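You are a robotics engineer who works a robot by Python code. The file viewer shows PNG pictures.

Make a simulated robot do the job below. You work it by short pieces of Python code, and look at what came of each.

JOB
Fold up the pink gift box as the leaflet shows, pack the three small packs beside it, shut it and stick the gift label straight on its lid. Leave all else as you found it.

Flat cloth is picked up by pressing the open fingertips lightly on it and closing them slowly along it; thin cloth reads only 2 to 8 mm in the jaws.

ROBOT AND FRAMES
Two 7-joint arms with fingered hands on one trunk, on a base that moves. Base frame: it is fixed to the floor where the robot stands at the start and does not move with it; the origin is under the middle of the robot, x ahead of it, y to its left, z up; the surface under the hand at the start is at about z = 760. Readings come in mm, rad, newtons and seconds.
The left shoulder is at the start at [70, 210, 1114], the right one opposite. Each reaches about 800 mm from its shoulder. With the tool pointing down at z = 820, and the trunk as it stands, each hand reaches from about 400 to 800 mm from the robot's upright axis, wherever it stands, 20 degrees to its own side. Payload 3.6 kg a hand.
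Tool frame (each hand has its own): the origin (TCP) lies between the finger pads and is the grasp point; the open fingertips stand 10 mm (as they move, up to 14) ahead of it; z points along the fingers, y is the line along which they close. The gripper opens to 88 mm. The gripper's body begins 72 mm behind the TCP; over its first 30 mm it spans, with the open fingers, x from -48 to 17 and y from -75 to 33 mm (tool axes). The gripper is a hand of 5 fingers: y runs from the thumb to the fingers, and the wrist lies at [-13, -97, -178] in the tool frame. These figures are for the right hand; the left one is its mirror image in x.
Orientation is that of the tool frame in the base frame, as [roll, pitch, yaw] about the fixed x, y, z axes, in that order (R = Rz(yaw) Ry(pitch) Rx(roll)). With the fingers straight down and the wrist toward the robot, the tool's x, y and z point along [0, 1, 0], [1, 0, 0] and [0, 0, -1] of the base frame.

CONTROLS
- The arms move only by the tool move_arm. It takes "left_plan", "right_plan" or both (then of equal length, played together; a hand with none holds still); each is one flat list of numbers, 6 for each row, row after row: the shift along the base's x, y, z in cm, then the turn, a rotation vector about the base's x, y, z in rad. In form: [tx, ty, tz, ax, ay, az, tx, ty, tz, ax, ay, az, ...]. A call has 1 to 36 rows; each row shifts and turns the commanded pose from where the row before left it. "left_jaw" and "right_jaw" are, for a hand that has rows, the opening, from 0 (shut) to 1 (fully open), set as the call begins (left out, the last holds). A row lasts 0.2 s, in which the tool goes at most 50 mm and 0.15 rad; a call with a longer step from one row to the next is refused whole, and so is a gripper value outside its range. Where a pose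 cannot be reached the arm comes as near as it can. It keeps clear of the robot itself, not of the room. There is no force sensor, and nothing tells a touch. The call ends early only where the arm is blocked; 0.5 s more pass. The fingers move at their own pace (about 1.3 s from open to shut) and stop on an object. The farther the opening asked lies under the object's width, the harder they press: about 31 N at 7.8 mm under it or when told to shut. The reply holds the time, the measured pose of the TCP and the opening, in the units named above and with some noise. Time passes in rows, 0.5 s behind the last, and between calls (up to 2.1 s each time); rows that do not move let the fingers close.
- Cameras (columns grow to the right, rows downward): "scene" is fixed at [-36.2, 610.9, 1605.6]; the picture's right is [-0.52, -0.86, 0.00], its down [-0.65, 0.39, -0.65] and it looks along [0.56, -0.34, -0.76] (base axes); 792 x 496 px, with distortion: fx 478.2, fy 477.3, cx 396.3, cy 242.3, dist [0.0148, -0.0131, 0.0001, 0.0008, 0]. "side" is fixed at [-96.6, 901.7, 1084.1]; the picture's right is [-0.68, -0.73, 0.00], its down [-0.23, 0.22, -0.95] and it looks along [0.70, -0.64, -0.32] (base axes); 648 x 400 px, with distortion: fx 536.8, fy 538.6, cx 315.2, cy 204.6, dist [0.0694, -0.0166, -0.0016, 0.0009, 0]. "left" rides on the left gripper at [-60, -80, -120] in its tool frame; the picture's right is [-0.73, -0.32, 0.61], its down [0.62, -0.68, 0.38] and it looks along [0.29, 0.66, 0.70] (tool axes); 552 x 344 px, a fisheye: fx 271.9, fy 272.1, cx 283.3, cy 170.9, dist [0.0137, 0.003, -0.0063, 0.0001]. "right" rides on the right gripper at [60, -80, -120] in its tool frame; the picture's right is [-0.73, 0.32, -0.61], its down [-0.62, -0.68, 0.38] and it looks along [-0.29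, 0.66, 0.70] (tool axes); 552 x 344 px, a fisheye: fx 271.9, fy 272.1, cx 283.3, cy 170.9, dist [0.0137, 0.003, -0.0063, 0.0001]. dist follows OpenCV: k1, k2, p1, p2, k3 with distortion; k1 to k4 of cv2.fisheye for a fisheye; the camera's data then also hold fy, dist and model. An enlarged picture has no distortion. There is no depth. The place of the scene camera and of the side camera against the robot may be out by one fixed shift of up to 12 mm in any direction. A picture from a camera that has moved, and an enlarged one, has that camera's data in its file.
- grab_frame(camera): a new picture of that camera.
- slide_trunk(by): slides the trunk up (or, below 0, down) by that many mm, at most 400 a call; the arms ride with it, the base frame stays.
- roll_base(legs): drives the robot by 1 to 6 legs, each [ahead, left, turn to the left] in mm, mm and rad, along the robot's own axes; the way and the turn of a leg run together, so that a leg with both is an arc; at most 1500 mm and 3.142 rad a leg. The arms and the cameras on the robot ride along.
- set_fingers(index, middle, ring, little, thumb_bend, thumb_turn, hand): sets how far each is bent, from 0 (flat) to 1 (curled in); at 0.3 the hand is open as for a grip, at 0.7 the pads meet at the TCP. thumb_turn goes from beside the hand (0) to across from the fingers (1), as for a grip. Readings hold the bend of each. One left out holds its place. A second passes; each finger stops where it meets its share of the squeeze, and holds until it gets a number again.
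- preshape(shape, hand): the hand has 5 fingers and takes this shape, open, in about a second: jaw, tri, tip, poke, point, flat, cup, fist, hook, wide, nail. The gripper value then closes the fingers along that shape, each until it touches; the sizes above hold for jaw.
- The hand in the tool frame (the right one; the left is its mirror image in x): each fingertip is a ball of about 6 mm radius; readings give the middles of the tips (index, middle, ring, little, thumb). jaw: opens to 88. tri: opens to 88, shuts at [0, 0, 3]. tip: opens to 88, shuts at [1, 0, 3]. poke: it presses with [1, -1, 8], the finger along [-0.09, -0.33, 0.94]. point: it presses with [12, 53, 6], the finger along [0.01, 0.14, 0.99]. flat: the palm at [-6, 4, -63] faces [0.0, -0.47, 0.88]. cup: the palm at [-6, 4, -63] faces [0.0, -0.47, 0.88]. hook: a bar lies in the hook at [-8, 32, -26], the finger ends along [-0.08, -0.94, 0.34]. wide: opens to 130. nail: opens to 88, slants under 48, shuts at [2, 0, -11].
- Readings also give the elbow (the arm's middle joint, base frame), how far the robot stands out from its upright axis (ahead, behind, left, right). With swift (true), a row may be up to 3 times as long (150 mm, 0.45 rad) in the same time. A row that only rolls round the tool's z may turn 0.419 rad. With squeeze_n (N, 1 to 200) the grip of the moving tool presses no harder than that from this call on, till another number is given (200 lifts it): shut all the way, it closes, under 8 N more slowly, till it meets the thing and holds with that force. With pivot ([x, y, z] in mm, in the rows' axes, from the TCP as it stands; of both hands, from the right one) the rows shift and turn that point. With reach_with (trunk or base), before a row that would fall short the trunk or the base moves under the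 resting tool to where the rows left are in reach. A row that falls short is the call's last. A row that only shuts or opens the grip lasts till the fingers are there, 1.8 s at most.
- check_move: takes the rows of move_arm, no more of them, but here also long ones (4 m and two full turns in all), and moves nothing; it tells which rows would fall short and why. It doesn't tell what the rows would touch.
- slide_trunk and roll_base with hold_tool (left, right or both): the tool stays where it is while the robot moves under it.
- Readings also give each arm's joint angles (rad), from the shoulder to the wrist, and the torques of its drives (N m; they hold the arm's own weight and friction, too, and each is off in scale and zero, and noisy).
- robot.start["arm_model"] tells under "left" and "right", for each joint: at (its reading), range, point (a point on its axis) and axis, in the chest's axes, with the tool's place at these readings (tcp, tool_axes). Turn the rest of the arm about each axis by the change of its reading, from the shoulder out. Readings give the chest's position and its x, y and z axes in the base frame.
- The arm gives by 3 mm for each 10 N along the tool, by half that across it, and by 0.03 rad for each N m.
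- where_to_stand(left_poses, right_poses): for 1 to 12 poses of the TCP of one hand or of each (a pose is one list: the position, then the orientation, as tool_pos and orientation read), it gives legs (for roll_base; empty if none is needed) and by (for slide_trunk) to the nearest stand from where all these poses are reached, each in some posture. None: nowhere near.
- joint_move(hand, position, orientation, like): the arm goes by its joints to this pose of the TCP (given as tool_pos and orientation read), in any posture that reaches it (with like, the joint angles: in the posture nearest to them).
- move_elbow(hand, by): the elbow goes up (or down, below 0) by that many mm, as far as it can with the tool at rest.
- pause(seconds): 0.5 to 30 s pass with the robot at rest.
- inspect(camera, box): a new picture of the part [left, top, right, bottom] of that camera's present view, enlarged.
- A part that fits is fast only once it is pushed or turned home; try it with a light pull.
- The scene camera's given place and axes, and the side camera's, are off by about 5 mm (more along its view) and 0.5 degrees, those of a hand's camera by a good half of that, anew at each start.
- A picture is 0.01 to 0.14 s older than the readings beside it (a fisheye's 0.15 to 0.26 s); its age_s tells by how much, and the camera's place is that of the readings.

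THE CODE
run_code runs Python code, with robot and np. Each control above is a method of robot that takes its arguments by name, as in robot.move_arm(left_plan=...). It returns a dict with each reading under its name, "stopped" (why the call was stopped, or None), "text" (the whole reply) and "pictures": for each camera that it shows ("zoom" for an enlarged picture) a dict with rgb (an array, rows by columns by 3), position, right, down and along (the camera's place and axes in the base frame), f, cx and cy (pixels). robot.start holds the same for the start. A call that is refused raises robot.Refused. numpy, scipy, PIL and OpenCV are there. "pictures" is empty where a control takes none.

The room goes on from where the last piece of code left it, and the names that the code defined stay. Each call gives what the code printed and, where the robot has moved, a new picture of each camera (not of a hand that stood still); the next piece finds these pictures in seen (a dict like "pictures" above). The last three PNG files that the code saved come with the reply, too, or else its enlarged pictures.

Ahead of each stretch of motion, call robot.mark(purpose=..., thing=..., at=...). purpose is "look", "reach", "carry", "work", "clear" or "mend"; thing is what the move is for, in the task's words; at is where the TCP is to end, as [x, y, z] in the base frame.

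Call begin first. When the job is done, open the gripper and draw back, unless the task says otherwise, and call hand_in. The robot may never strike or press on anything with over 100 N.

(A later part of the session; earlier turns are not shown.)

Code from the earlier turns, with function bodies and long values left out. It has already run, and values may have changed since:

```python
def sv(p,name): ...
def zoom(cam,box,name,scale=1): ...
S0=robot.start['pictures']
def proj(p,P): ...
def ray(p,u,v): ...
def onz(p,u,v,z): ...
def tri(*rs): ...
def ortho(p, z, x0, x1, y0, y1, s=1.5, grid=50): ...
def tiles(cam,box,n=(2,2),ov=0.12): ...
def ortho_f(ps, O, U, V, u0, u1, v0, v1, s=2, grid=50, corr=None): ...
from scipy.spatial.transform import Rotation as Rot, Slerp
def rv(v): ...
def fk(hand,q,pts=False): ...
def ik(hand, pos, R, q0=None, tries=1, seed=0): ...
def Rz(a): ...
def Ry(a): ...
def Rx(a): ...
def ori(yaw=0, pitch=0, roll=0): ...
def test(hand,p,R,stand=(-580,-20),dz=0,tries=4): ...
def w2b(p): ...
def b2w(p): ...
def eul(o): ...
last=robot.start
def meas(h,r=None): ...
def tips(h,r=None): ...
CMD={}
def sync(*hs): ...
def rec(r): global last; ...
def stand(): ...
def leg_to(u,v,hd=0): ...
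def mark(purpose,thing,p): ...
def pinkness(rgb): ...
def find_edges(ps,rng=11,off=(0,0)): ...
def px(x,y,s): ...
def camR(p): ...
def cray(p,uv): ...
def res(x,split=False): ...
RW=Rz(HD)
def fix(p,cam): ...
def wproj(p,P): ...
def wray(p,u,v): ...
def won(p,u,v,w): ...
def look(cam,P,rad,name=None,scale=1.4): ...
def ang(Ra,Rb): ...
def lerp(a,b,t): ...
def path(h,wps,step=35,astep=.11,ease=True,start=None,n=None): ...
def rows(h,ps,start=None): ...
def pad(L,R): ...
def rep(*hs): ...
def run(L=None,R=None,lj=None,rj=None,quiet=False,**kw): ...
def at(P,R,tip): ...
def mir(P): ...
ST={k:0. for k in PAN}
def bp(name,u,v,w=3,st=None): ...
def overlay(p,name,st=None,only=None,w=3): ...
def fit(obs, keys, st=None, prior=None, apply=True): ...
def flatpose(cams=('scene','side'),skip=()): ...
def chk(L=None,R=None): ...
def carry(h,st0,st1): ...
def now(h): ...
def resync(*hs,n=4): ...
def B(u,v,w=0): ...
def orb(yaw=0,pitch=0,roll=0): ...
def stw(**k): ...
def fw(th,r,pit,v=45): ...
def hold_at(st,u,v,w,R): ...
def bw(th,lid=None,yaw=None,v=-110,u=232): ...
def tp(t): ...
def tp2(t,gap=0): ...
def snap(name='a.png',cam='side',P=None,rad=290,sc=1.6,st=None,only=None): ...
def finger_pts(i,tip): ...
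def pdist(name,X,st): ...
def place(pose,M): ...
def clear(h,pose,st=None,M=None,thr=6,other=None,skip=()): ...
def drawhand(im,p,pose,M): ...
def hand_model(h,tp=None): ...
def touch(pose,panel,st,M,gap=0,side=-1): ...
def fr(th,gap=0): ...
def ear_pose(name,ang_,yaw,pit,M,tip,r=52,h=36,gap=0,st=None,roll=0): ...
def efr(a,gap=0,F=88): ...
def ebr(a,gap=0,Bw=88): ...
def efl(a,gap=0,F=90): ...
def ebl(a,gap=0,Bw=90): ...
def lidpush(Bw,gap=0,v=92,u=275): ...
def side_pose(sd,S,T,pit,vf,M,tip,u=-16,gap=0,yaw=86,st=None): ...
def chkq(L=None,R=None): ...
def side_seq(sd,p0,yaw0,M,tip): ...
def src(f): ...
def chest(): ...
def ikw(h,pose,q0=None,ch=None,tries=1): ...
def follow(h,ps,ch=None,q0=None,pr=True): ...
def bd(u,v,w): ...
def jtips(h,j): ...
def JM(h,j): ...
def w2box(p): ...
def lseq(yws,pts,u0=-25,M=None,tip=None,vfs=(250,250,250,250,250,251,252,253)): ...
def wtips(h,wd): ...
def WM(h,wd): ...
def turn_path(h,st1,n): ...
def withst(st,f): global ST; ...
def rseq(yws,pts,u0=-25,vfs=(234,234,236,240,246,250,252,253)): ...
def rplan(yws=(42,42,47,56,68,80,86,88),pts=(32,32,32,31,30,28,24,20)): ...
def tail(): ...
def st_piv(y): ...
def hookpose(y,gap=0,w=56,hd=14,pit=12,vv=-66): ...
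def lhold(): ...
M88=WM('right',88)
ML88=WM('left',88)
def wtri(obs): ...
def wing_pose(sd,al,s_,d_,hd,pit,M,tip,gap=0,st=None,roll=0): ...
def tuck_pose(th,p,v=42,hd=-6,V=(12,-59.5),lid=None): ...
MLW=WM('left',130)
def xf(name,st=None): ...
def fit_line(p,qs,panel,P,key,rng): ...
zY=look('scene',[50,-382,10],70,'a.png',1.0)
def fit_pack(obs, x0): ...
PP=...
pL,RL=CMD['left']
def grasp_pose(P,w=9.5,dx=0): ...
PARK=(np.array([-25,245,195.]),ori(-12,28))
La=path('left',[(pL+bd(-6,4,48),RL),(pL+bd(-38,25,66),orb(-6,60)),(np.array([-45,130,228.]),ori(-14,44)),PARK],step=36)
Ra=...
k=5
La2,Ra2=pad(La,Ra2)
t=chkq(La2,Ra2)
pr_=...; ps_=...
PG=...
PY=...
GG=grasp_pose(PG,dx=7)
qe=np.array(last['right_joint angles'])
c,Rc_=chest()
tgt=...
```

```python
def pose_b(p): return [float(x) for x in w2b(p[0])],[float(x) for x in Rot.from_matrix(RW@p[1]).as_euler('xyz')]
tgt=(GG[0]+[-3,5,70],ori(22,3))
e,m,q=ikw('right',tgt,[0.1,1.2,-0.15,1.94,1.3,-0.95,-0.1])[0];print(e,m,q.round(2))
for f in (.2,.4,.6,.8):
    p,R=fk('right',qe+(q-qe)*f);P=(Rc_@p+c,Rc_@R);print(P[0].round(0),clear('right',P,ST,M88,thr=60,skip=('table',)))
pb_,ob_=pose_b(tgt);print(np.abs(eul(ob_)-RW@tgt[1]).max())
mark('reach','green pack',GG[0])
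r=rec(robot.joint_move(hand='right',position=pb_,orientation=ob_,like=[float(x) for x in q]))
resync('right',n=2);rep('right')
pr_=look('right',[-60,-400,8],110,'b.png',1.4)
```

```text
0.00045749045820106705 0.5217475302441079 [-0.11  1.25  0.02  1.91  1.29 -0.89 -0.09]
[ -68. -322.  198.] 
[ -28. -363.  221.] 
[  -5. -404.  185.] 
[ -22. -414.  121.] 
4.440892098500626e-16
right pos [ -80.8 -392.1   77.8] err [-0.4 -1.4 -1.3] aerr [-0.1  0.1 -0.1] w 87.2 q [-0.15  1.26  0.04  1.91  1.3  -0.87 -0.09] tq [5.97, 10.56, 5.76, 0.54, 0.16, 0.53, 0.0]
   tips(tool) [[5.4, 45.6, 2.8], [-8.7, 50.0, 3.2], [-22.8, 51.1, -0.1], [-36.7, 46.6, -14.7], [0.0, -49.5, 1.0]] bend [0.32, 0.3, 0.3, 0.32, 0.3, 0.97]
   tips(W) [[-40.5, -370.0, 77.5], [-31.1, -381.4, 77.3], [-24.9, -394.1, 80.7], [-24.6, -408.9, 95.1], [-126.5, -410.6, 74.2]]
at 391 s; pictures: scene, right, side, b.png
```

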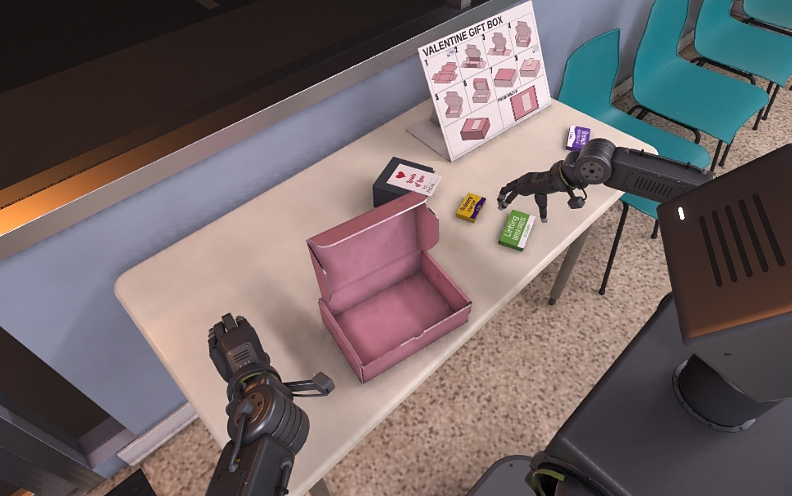

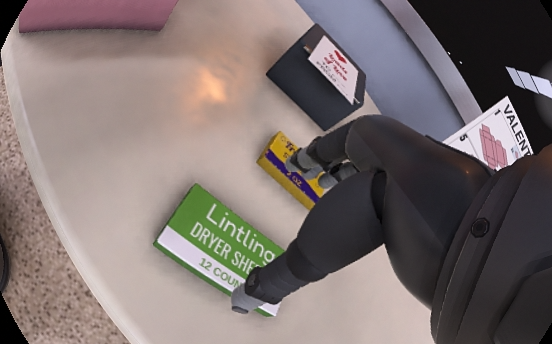

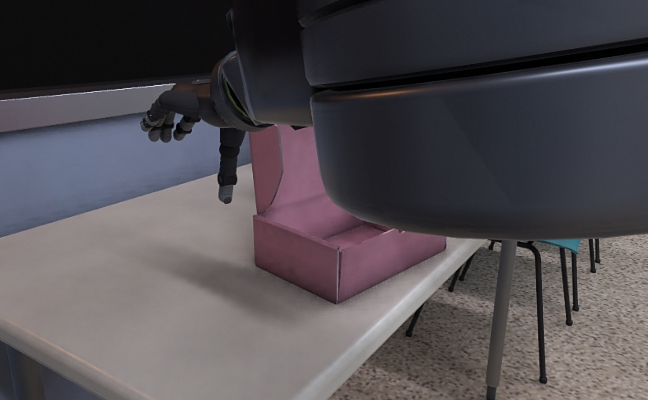

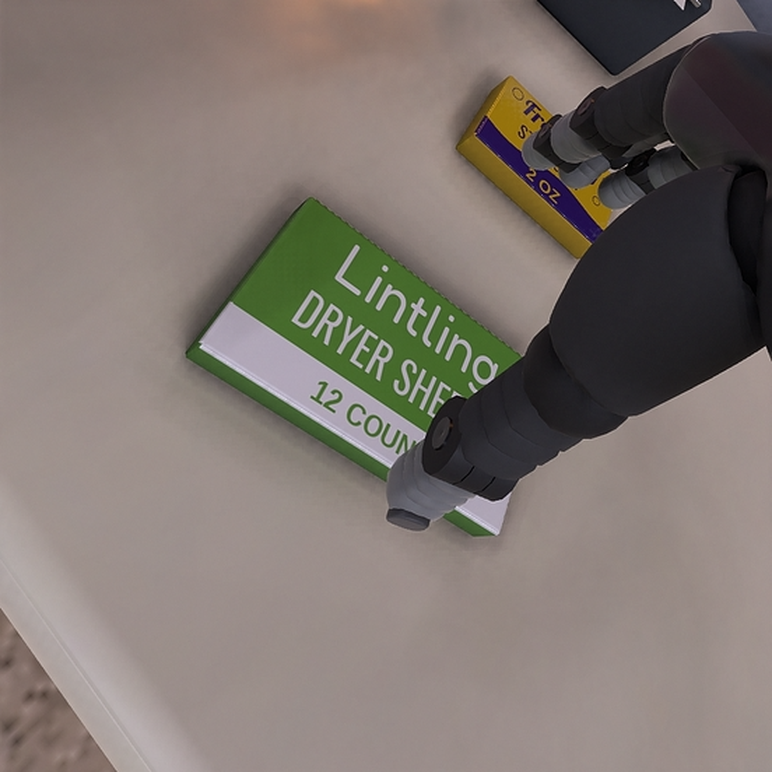

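```python
for q,s in [((310,197),(-1,1)),((199,346),(-1,-1)),((497,535),(1,-1))]:
    print((won(pr_,*q,13.3)-(np.array([PG[0],PG[1],13.3])+Rz(PG[2])@np.array([s[0]*PG[3]/2,s[1]*PG[4]/2,0]))).round(1))
GG=grasp_pose(PG,w=11,dx=7)
def carry_in(G,u,v,w,start=None,hd=0):
    Pl=(B(u,v,w),orb(hd,0))
    return path('right',[(G[0]+[0,4,45],G[1]),(G[0]*[1,0,0]*.5+B(-40,-200,0)*[1,0,0]*.5+[0,(G[0][1]+B(-40,-200,0)[1])/2,104],ori(14,0)),(B(-42,-150,110),orb(hd+10,0)),(B(-34,max(v-30,-60),108),orb(hd+3,0)),(B(u-4,v,92),Pl[1]),(B(u,v,w+22),Pl[1])],step=38,start=start or G)+[(B(u,v,w+8),Pl[1]),Pl]
Rg=path('right',[(GG[0]+[0,0,25],GG[1]),GG],step=22)
Rc_=carry_in(GG,0,49,14.2)
M56=WM('right',56)
print([clear('right',p,ST,M56,thr=12,skip=('base','table'),other=(meas('left'),ML88)) for p in Rc_]);print(clear('right',Rc_[-1],ST,WM('right',74),thr=14,skip=('base','table')))
t=chkq(None,Rg+Rc_);print(len(Rg),len(Rc_),t)
if 'every' in t:
    r=run(None,Rg,rj=80/130)
    r=run(None,[CMD['right']],rj=0,squeeze_n=12)
    pr_=look('right',[-75,-400,8],90,'b.png',1.2)
```

```text
[-3.4  3.1 -0. ]
[-3.4  1.6  0. ]
[-2.3  2.3  0. ]
['', '', '', '', '', '', '', '', '', '', '', '', '', '', '', '', '', '']

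5 18 every row is in reach
right pos [ -79.8 -395.7   10.6] err [-1.9  0.3 -0.4] aerr [ 0.2  0.3 -0.1] w 79.4 q [-0.04  1.14 -0.15  1.78  1.19 -0.85 -0.14] tq [6.38, 9.49, 5.53, 0.99, 0.09, 0.63, 0.05]
   tips(tool) [[5.1, 42.1, 5.5], [-8.1, 45.8, 3.4], [-23.2, 45.6, 1.0], [-35.2, 44.9, -14.7], [-0.1, -47.4, 2.3]] bend [0.35, 0.34, 0.34, 0.34, 0.36, 0.98]
   tips(W) [[-42.3, -376.0, 5.0], [-34.1, -387.0, 7.0], [-28.9, -401.2, 9.3], [-25.2, -412.7, 25.0], [-124.1, -412.7, 8.5]]
right pos [ -79.7 -395.7   10.6] err [-1.8  0.3 -0.4] aerr [ 0.1  0.3 -0.2] w 60.0 q [-0.04  1.14 -0.15  1.78  1.19 -0.85 -0.14] tq [5.82, 9.72, 5.72, 1.24, 0.15, 0.59, 0.05]
   tips(tool) [[4.9, 39.0, 5.4], [-8.9, 36.0, 4.1], [-22.6, 36.5, -0.8], [-35.8, 35.6, -10.6], [2.2, -30.4, 3.5]] bend [0.38, 0.43, 0.43, 0.44, 0.46, 0.99]
   tips(W) [[-45.0, -377.4, 5.1], [-42.9, -391.3, 6.3], [-37.5, -404.0, 11.2], [-33.7, -416.7, 21.0], [-108.9, -404.4, 7.3]]
at 394 s; pictures: scene, right, side, b.png
```

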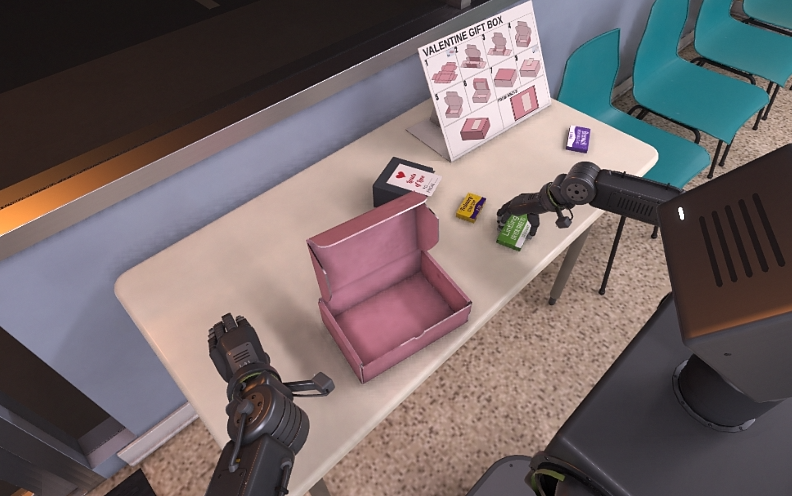

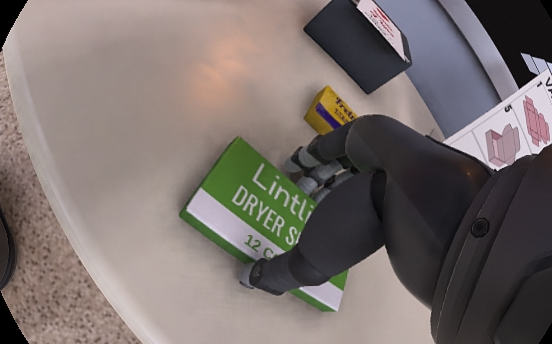

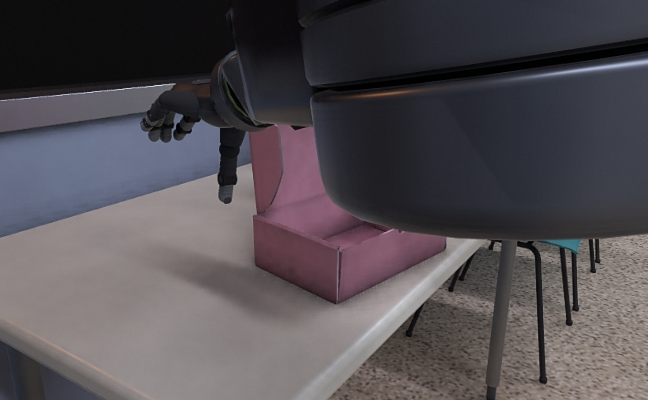

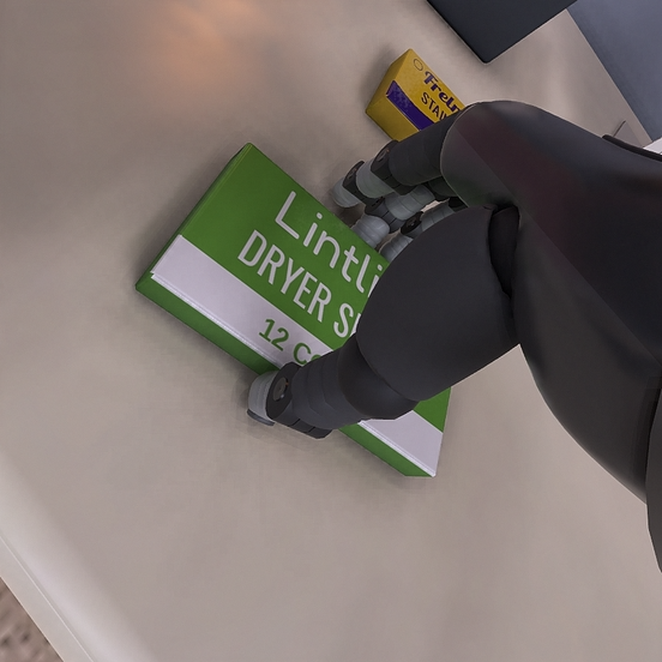

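```python
Rc_=[(GG[0]+[0,0,6],GG[1])]+carry_in(GG,-3,49,14.2,start=(GG[0]+[0,0,6],GG[1]))[:-2]
mark('carry','green pack',B(-3,49,14))
r=run(None,Rc_)
print(w2box(meas('right')[0]).round(1))
pr_=snap('b.png','right',P=B(0,30,20),rad=130,sc=1.4)
ps_=snap('a.png','scene',P=B(0,0,40),rad=200,sc=1.3)
```

```text
right pos [-49.2  21.   34.7] err [ 0.6 -3.4 -1.5] aerr [0.1 0.3 0.1] w 57.2 q [ 1.67  0.1  -2.14  1.74  0.92 -1.25  2.1 ] tq [13.62, -0.04, 5.17, -1.41, -0.42, -0.25, 0.07]
   tips(tool) [[5.6, 35.3, 5.8], [-10.3, 34.1, 3.6], [-23.4, 32.7, -0.5], [-36.5, 33.7, -9.3], [-0.4, -30.4, 3.2]] bend [0.41, 0.45, 0.45, 0.47, 0.48, 1.0]
   tips(W) [[-13.5, 19.8, 28.7], [-17.7, 4.4, 30.9], [-21.5, -8.2, 35.0], [-23.0, -21.3, 43.8], [-79.1, 26.4, 31.7]]
[-1.7 45.7 34.7]
at 399 s; pictures: scene, right, side, b.png, a.png
```

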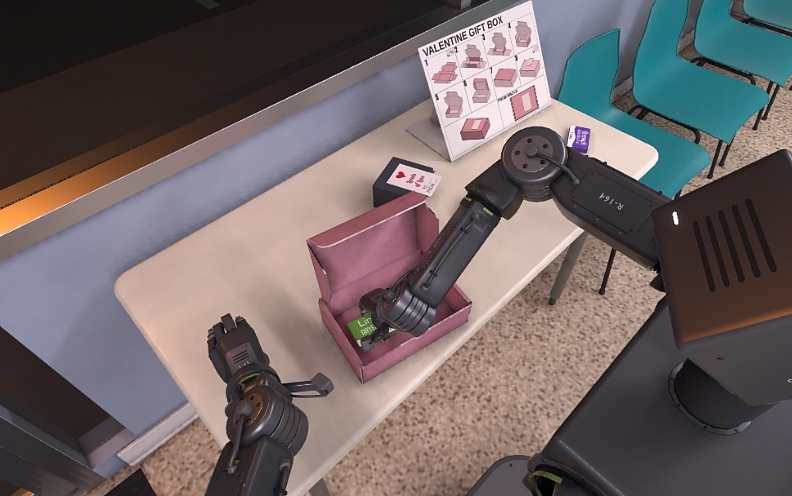

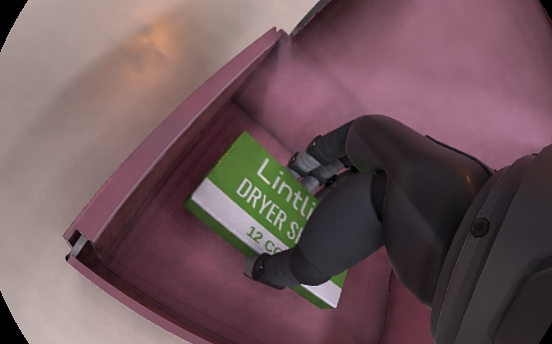

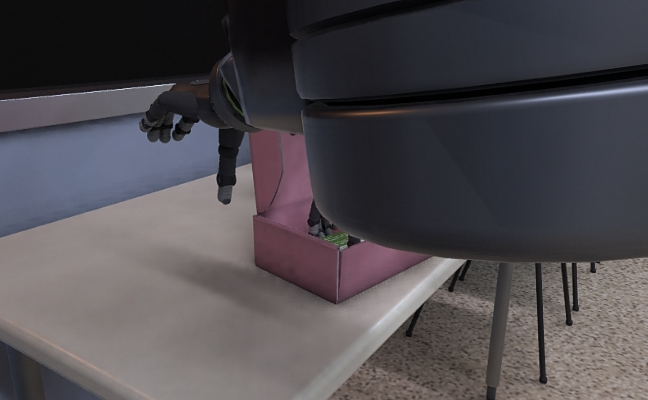

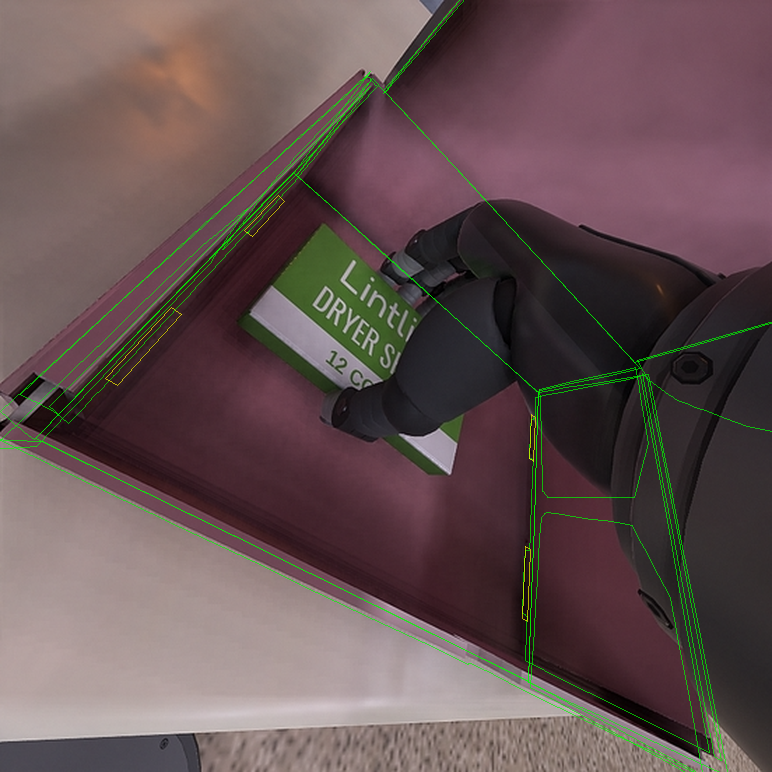

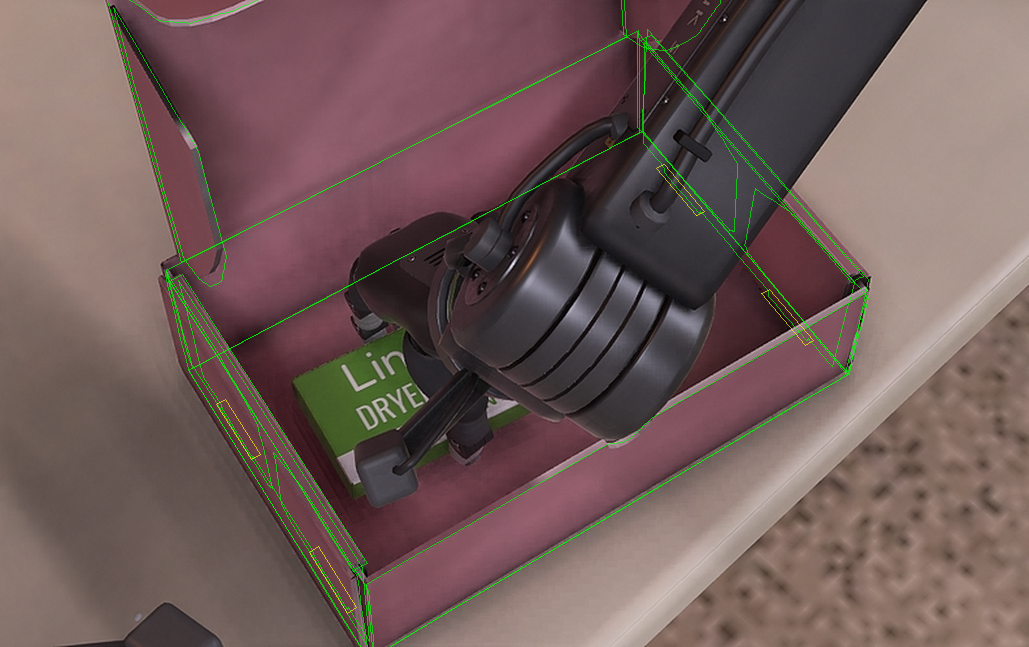

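```python
zL=look('scene',[150,-290,60],120,'a.png',1.4)
print([k for k in seen.keys()])
im=fix(S0['pictures']['right'],'right') if isinstance(S0,dict) and 'pictures' in S0 else None
print(type(S0), list(S0.keys())[:8] if isinstance(S0,dict) else None)
```

```text
['scene', 'right', 'left', 'side']
<class 'dict'> ['scene', 'right', 'left', 'side']
at 399 s; pictures: a.png
```

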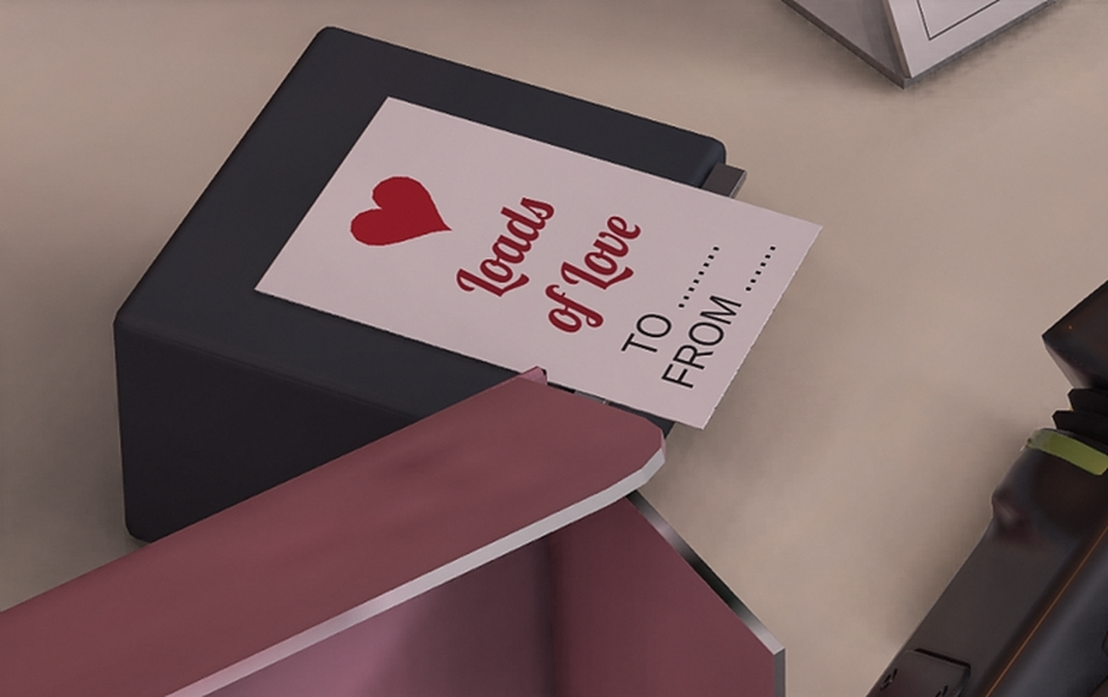

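```python
LQ=[(388,97),(823,227),(705,429),(255,290)]
for w in (72,76,80):
    C_=np.array([won(zL,*q,w) for q in LQ]);print(w,C_[:,:2].round(1).tolist(),[round(np.linalg.norm(C_[i]-C_[(i+1)%4]),1) for i in range(4)])
GY=grasp_pose(PY,w=12,dx=6)
X=place(GY,WM('right',72));C_=np.array([won(zL,*q,76) for q in LQ])
def seg_d(X,a,b):
    t=np.clip((X-a)@(b-a)/((b-a)@(b-a)),0,1);return np.linalg.norm(X-a-t[:,None]*(b-a),axis=1)
for dz in (0,30,60):
    print('label edge clearance',dz,(seg_d(X+[0,0,dz],C_[1],C_[2])-WM('right',72)[0][:,3]).min().round(1))
resync('right',n=2)
Pl=(B(-1,46,14.2),orb(0,0))
Rl_=[(Pl[0]+[0,0,9],Pl[1]),(Pl[0]+[0,0,2],Pl[1]),Pl]
def go_out(Pl,G,h=60):
    u,v,_=w2box(Pl[0])
    return [Pl]*2+path('right',[(Pl[0]+[0,0,30],Pl[1]),(B(u-6,v-6,96),Pl[1]),(B(-36,min(v-50,-70),106),orb(4,0)),(B(-40,-160,106),orb(12,0)),(G[0]+[-38,50,h+20],ori(16,0)),(G[0]+[-4,4,h-18],G[1]),(G[0]+[0,0,14],G[1])],step=38,start=Pl)
Ro=go_out(Pl,GY)
M72=WM('right',72)
print([clear('right',p,ST,M72,thr=12,skip=('base','table')) for p in Ro])
print([(seg_d(place(p,M72),C_[1],C_[2])-M72[0][:,3]).min().round(0) for p in Ro[-6:]])
print(len(Ro),chkq(None,Rl_+Ro+[GY]))
```

```text
72 [[235.4, -316.1], [128.5, -357.8], [100.4, -287.5], [207.1, -245.2]] [np.float64(114.7), np.float64(75.7), np.float64(114.7), np.float64(76.4)]
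76 [[232.0, -312.8], [125.7, -354.3], [97.7, -284.4], [203.8, -242.3]] [np.float64(114.1), np.float64(75.3), np.float64(114.1), np.float64(76.0)]
80 [[228.6, -309.6], [122.8, -350.8], [95.0, -281.3], [200.5, -239.4]] [np.float64(113.5), np.float64(74.9), np.float64(113.6), np.float64(75.6)]
label edge clearance 0 37.9
label edge clearance 30 24.1
label edge clearance 60 25.3
['', '', '', '', '', '', '', '', '', '', '', '', '', '', '', '', '', '', '']
[np.float64(82.0), np.float64(60.0), np.float64(45.0), np.float64(33.0), np.float64(25.0), np.float64(30.0)]
19 every row is in reach
at 399 s; pictures: scene, side
```

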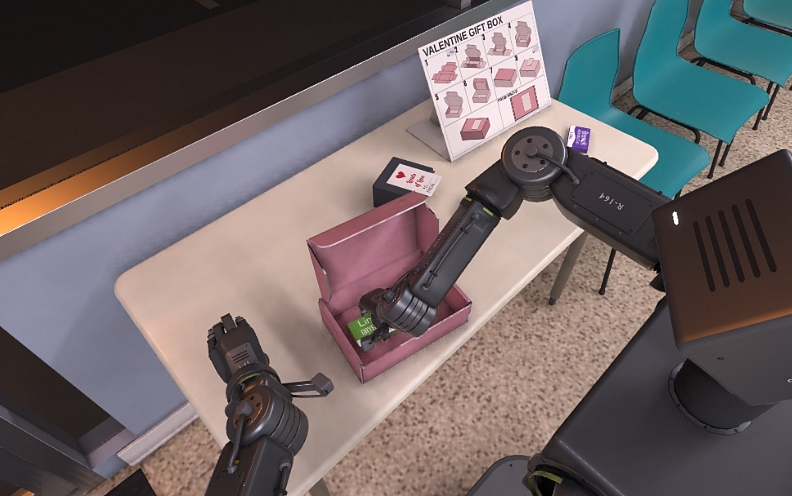

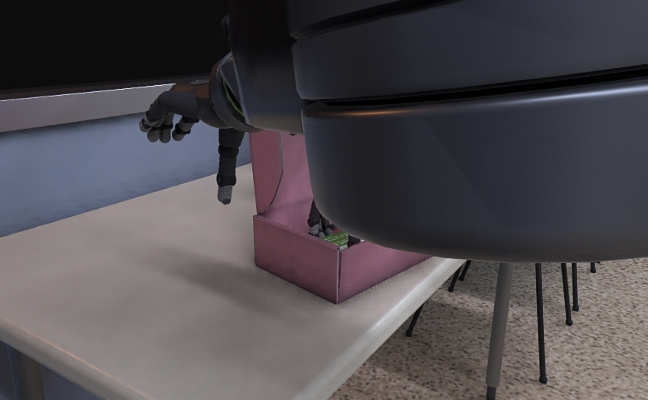

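```python
r=run(None,Rl_)
mark('reach','yellow pack',GY[0])
r=run(None,Ro,rj=74/130)
pr_=look('right',[49,-380,8],75,'b.png',1.3)
ps_=snap('a.png','scene',P=B(0,0,40),rad=200,sc=1.3)
```

```text
right pos [-50.5  22.1  14.8] err [-2.   1.   0.6] aerr [-0.  -0.  -0.5] w 57.0 q [ 1.65  0.07 -2.19  1.71  0.9  -1.23  2.14] tq [12.97, -0.51, 5.07, -1.46, -0.28, -0.17, 0.02]
   tips(tool) [[3.6, 34.8, 4.2], [-7.9, 32.7, 3.3], [-22.6, 33.7, 0.8], [-36.5, 33.7, -9.3], [-1.2, -30.3, 3.2]] bend [0.42, 0.45, 0.45, 0.47, 0.47, 1.0]
   tips(W) [[-15.6, 18.7, 10.6], [-20.0, 7.8, 11.5], [-22.0, -6.8, 14.0], [-24.8, -20.4, 24.1], [-80.4, 27.0, 11.6]]
right pos [  47.4 -377.1   31.5] err [ 0.4 -2.3  5.5] aerr [ 0.1  0.1 -0.2] w 73.1 q [ 1.59  1.04 -2.09  1.36  1.78 -0.44 -0.12] tq [11.07, -1.51, 5.34, -2.02, 0.06, 0.62, 0.07]
   tips(tool) [[5.1, 42.7, 3.3], [-10.0, 42.9, 2.9], [-23.1, 42.5, -0.3], [-35.9, 42.5, -14.1], [-0.7, -42.9, 1.9]] bend [0.36, 0.36, 0.36, 0.36, 0.37, 0.98]
   tips(W) [[85.9, -358.0, 28.2], [91.1, -372.1, 28.5], [95.1, -384.6, 31.7], [99.5, -396.7, 45.5], [7.2, -392.1, 29.7]]
at 406 s; pictures: scene, right, side, b.png, a.png
```

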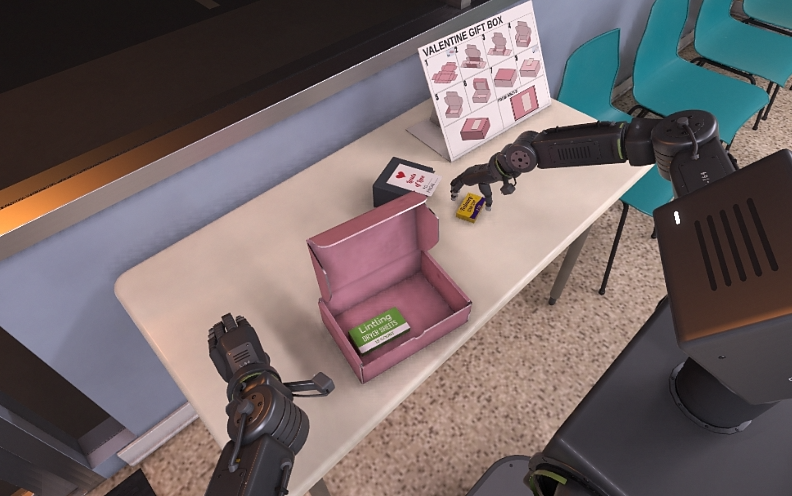

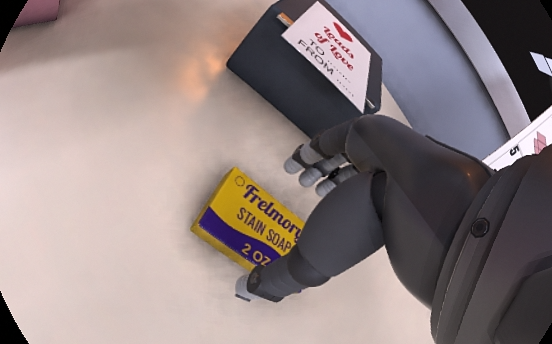

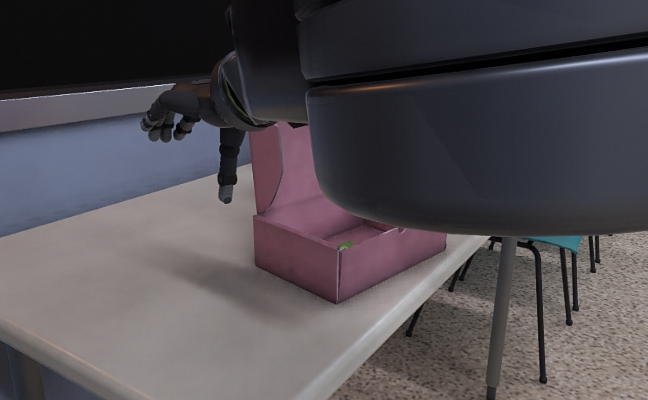

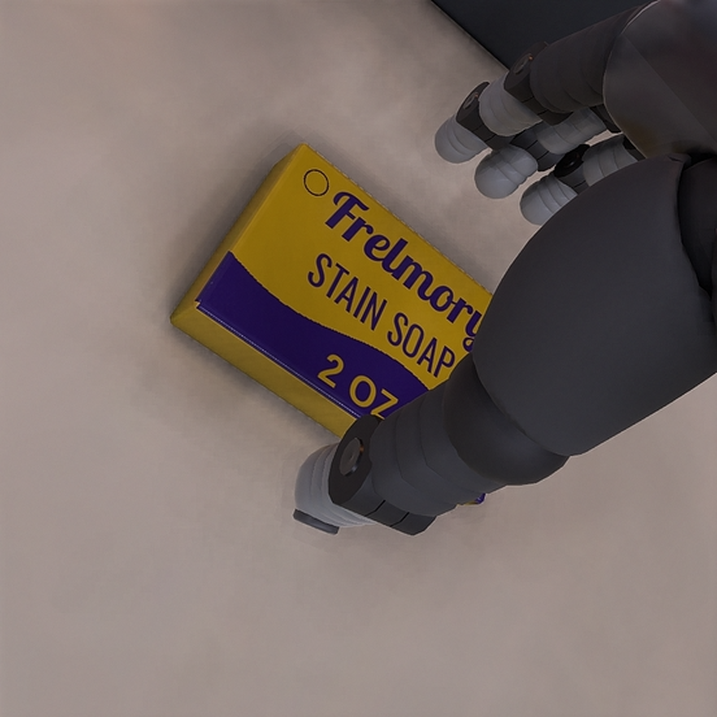

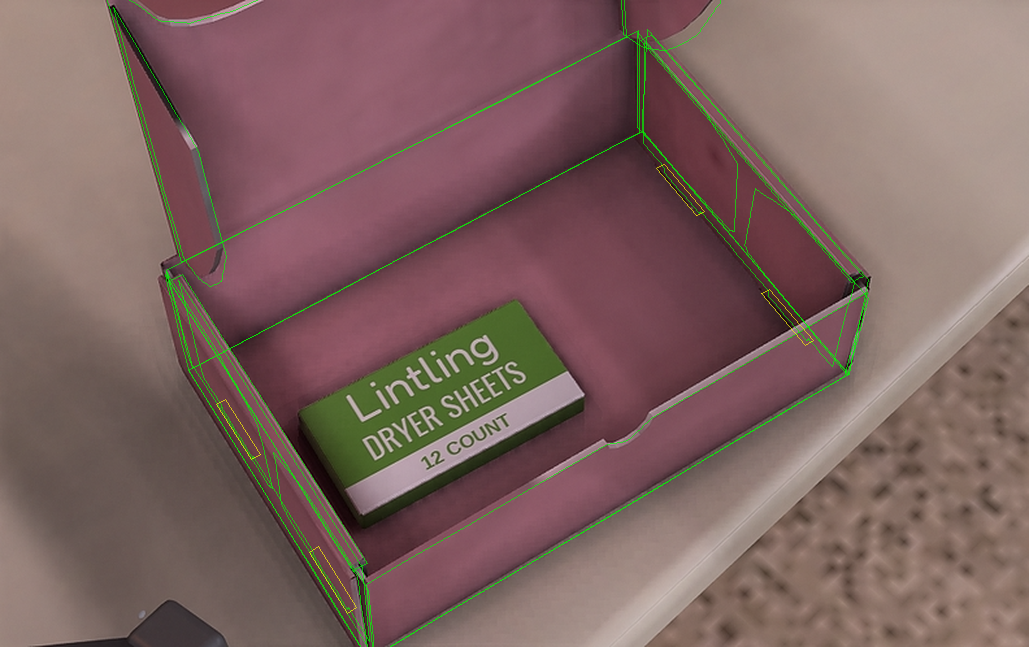

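```python
zLr=look('right',[140,-310,74],85,'c.png',1.7)
for q in [(300,408),(517,300),(584,395),(362,516)]: print(w2box(won(ps_,*q,16.5)).round(1))
for q,s in [((303,144),(-1,1)),((195,304),(-1,-1))]:
    print((won(pr_,*q,14.9)-(np.array([PY[0],PY[1],14.9])+Rz(PY[2])@np.array([s[0]*PY[3]/2,s[1]*PY[4]/2,0]))).round(1))
resync('right',n=2)
GY=grasp_pose(PY,w=12.5,dx=6)
r=run(None,[(GY[0]+[0,0,9],GY[1]),(GY[0]+[0,0,2],GY[1]),GY])
r=run(None,[CMD['right']],rj=0,squeeze_n=12)
pr_=look('right',[49,-380,8],75,'b.png',1.2)
```

```text
[28.9 92.  16.5]
[ 24.4 -15.4  16.5]
[-31.8 -13.7  16.5]
[-29.5  94.9  16.5]
[-0.5  0.6  0. ]
[-0.4  1.3  0. ]
right pos [  46.3 -374.2   10. ] err [-0.6  0.5 -2.5] aerr [-0.1 -0.1 -0.2] w 73.5 q [ 1.54  1.02 -2.09  1.34  1.76 -0.39 -0.11] tq [10.33, -0.02, 4.7, -1.42, 0.05, 0.41, 0.09]
   tips(tool) [[5.1, 42.7, 3.3], [-10.0, 42.9, 2.9], [-23.1, 42.5, -0.3], [-35.9, 42.5, -14.1], [-0.7, -42.9, 1.9]] bend [0.36, 0.36, 0.36, 0.36, 0.37, 0.98]
   tips(W) [[84.8, -355.1, 6.8], [90.1, -369.3, 7.2], [94.1, -381.7, 10.5], [98.3, -393.8, 24.3], [6.1, -389.3, 8.1]]
right pos [  45.7 -374.5    9.8] err [-1.2  0.2 -2.7] aerr [-0.2 -0.1 -0.2] w 47.5 q [ 1.54  1.02 -2.09  1.34  1.76 -0.39 -0.11] tq [10.81, -1.0, 4.56, -1.98, 0.13, 0.35, 0.0]
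   tips(tool) [[4.7, 27.1, 2.5], [-8.7, 30.5, 2.7], [-23.0, 26.3, 0.7], [-34.8, 28.0, -10.6], [-0.2, -31.6, 2.2]] bend [0.51, 0.49, 0.51, 0.51, 0.47, 1.0]
   tips(W) [[69.7, -361.0, 7.3], [77.4, -372.5, 7.2], [78.2, -387.4, 9.2], [83.7, -397.9, 20.6], [16.0, -385.3, 7.6]]
at 408 s; pictures: scene, right, side, c.png, b.png
```

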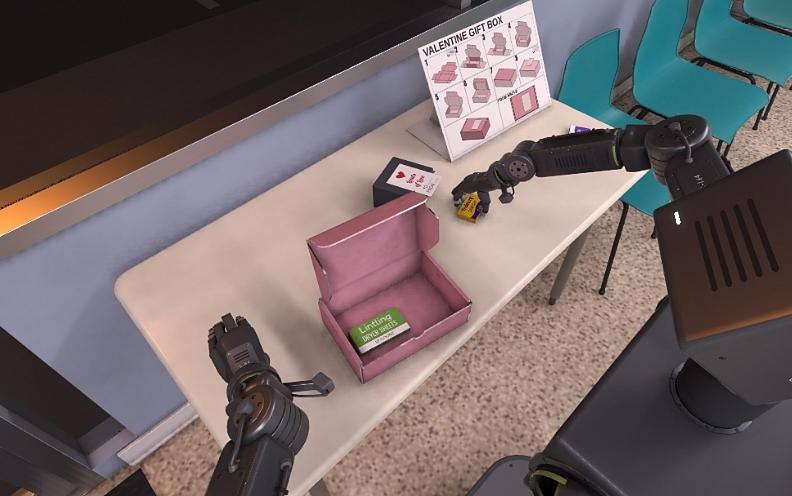

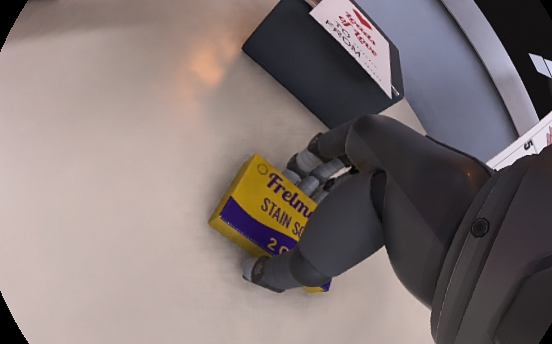

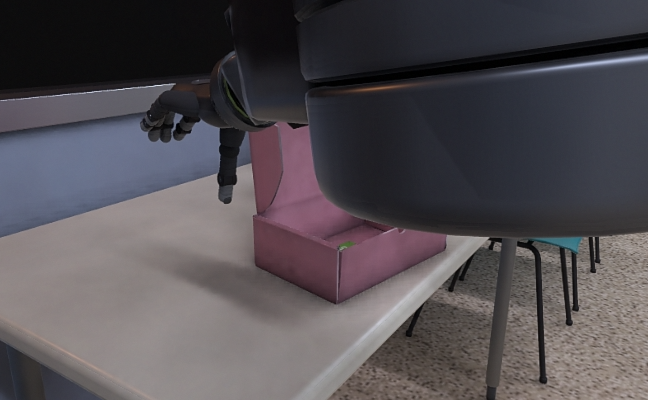

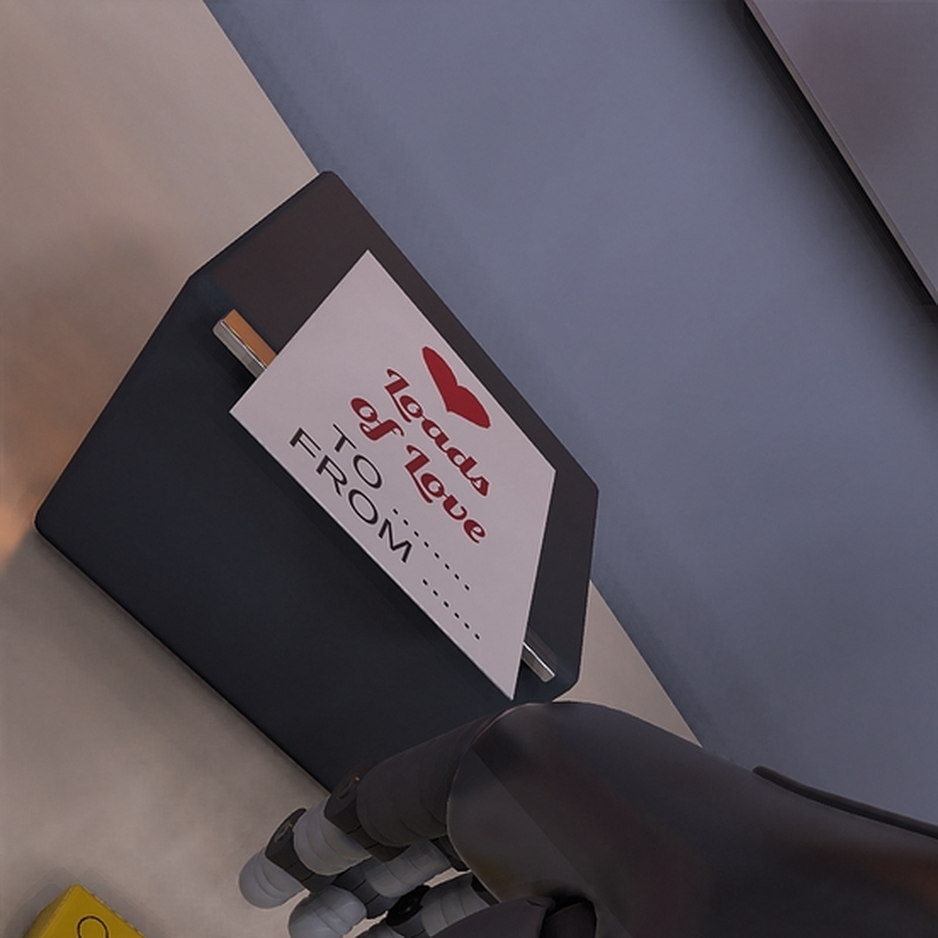

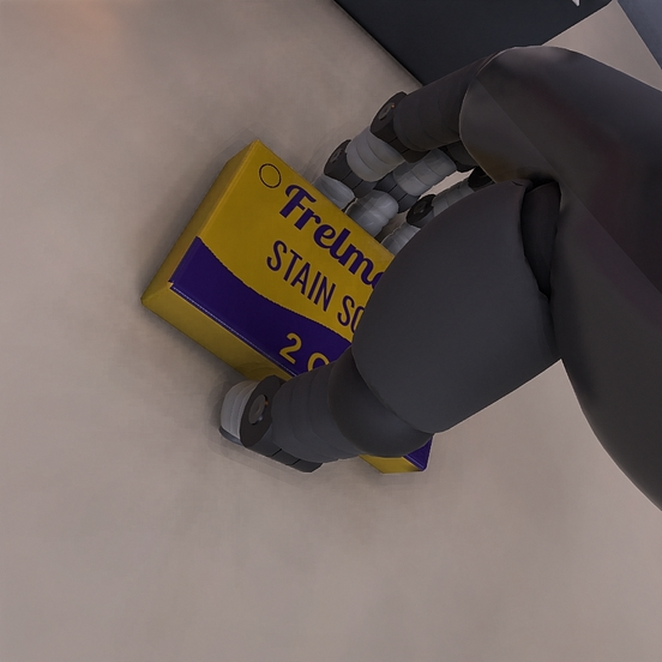

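```python
G0=CMD['right'];Pl=(B(0,-54,13.2),orb(0,0))
Rc_=[(G0[0]+[-1,0,6],G0[1])]
Rc_+=path('right',[(G0[0]+[-16,4,45],G0[1]),(np.array([-40,-290,100.]),ori(12,0)),(B(-38,-165,112),orb(12,0)),(B(-34,-80,110),orb(3,0)),(B(-8,-52,92),Pl[1]),(Pl[0]+[0,0,24],Pl[1])],step=38,start=Rc_[0])
M47=WM('right',47)
print([clear('right',p,ST,M47,thr=12,skip=('base','table')) for p in Rc_],clear('right',Pl,ST,WM('right',70),thr=12,skip=('base','table')))
t=chkq(None,Rc_+[Pl]);print(len(Rc_),t)
if 'every' in t:
    mark('carry','yellow pack',Pl[0])
    r=run(None,Rc_)
    print(w2box(meas('right')[0]).round(1))
    pr_=snap('b.png','right',P=B(0,-40,20),rad=130,sc=1.4)
```

```text
['', '', '', '', '', '', '', '', '', '', '', '', '', '', ''] 
15 every row is in reach
right pos [-68.6 -74.2  35.6] err [-1.9  3.  -1.6] aerr [-0.4 -0.1 -0. ] w 40.5 q [ 1.7   0.39 -2.21  2.    0.75 -1.25  2.12] tq [12.15, -0.3, 4.82, -0.66, -0.41, -0.24, 0.07]
   tips(tool) [[4.5, 26.7, 2.3], [-9.0, 26.1, 3.0], [-23.7, 26.1, -0.1], [-36.6, 20.3, -9.9], [1.4, -29.7, 2.5]] bend [0.52, 0.52, 0.52, 0.58, 0.51, 1.0]
   tips(W) [[-41.5, -74.9, 33.4], [-44.7, -88.1, 32.8], [-47.5, -102.5, 36.0], [-55.7, -113.9, 45.8], [-97.4, -67.1, 33.0]]
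[ -2.4 -51.4  35.6]
at 412 s; pictures: scene, right, side, b.png
```

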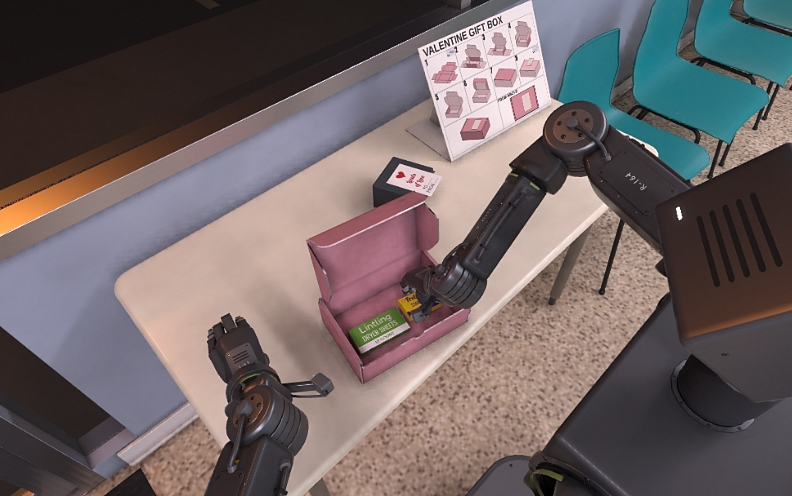

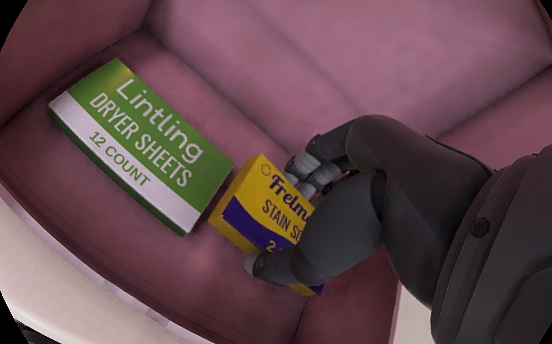

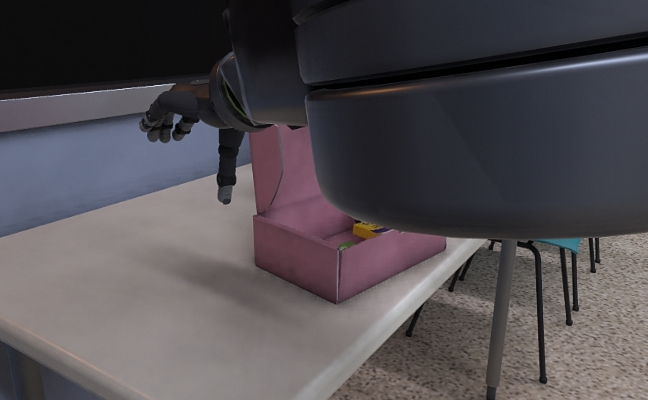

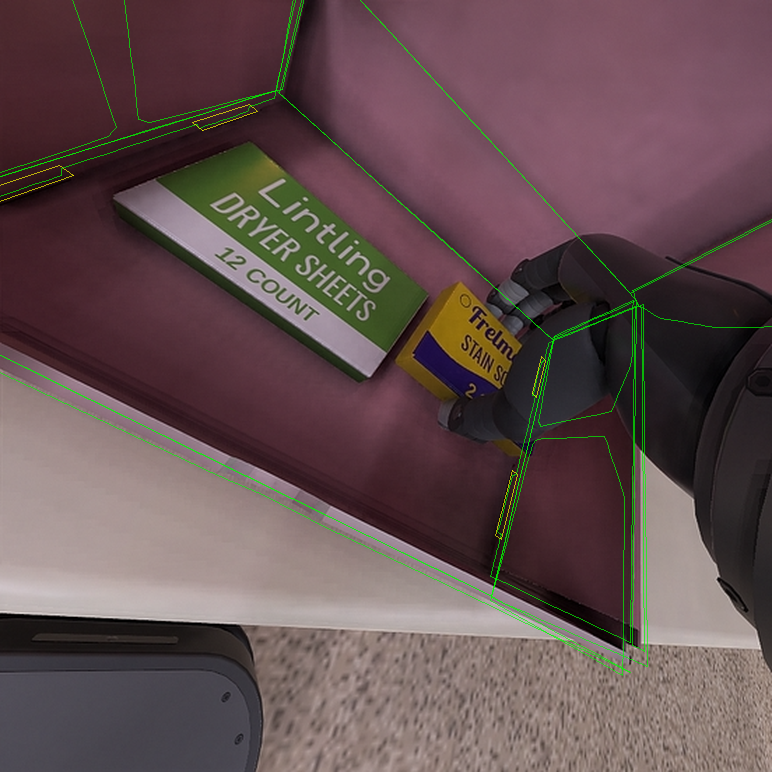

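```python
hb=meas('right')[0][2]-9.8
print([w2box(won(pr_,*q,w)).round(1) for q,w in [((396,362),hb),((459,281),hb+14.9),((428,296),16.3),((366,377),16.3)]])
g=fix(robot.grab_frame(camera='scene')['pictures']['scene'],'scene')
print([won(g,*q,0).round(0) for q in [(451,161),(551,103),(406,128)]])
print([won(g,*q,0).round(0) for q in [(658,155),(545,103)]])
GP=grasp_pose(PP,w=11,dx=7);print(GP[0].round(1),PP[2]+90)
c,Rc0=chest()
for sv_ in (-250,-290):
    ch2=(c+[0,sv_-stand()[1],0],Rc0)
    print(sv_);follow('right',[GP],ch2,q0=[1.54,1.02,-2.09,1.34,1.76,-0.39,-0.11]);follow('left',[meas('left')],ch2)
```

```text
[array([-22.9, -17.6,  25.8]), array([ 25.3, -19.4,  40.7]), array([ 23.9, -15. ,  16.3]), array([-32.1, -12. ,  16.3])]
[array([ 207., -483.,    0.]), array([ 177., -906.,    0.]), array([ 398., -499.,    0.])]
[array([-170., -904.,    0.]), array([ 190., -893.,    0.])]
[  13.4 -796.8   11. ] 27.720657193001934
-250
e=0 m=0.46 q=[1.17, 0.97, -1.54, 0.51, 2.4, -0.95, -1.3] el=[-295. -696.  283.]
e=0 m=0.69 q=[1.72, 1.66, -1.87, 1.67, 2.1, -0.34, -0.61] el=[-474.  270.  352.]
-290
e=0 m=0.52 q=[1.22, 1.09, -1.66, 0.86, 2.34, -0.76, -1.11] el=[-320. -758.  300.]
e=0 m=0.48 q=[1.72, 1.64, -1.87, 1.51, 2.38, -0.43, -0.91] el=[-468.  229.  353.]
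at 412 s; pictures: none, as the robot has not moved
```

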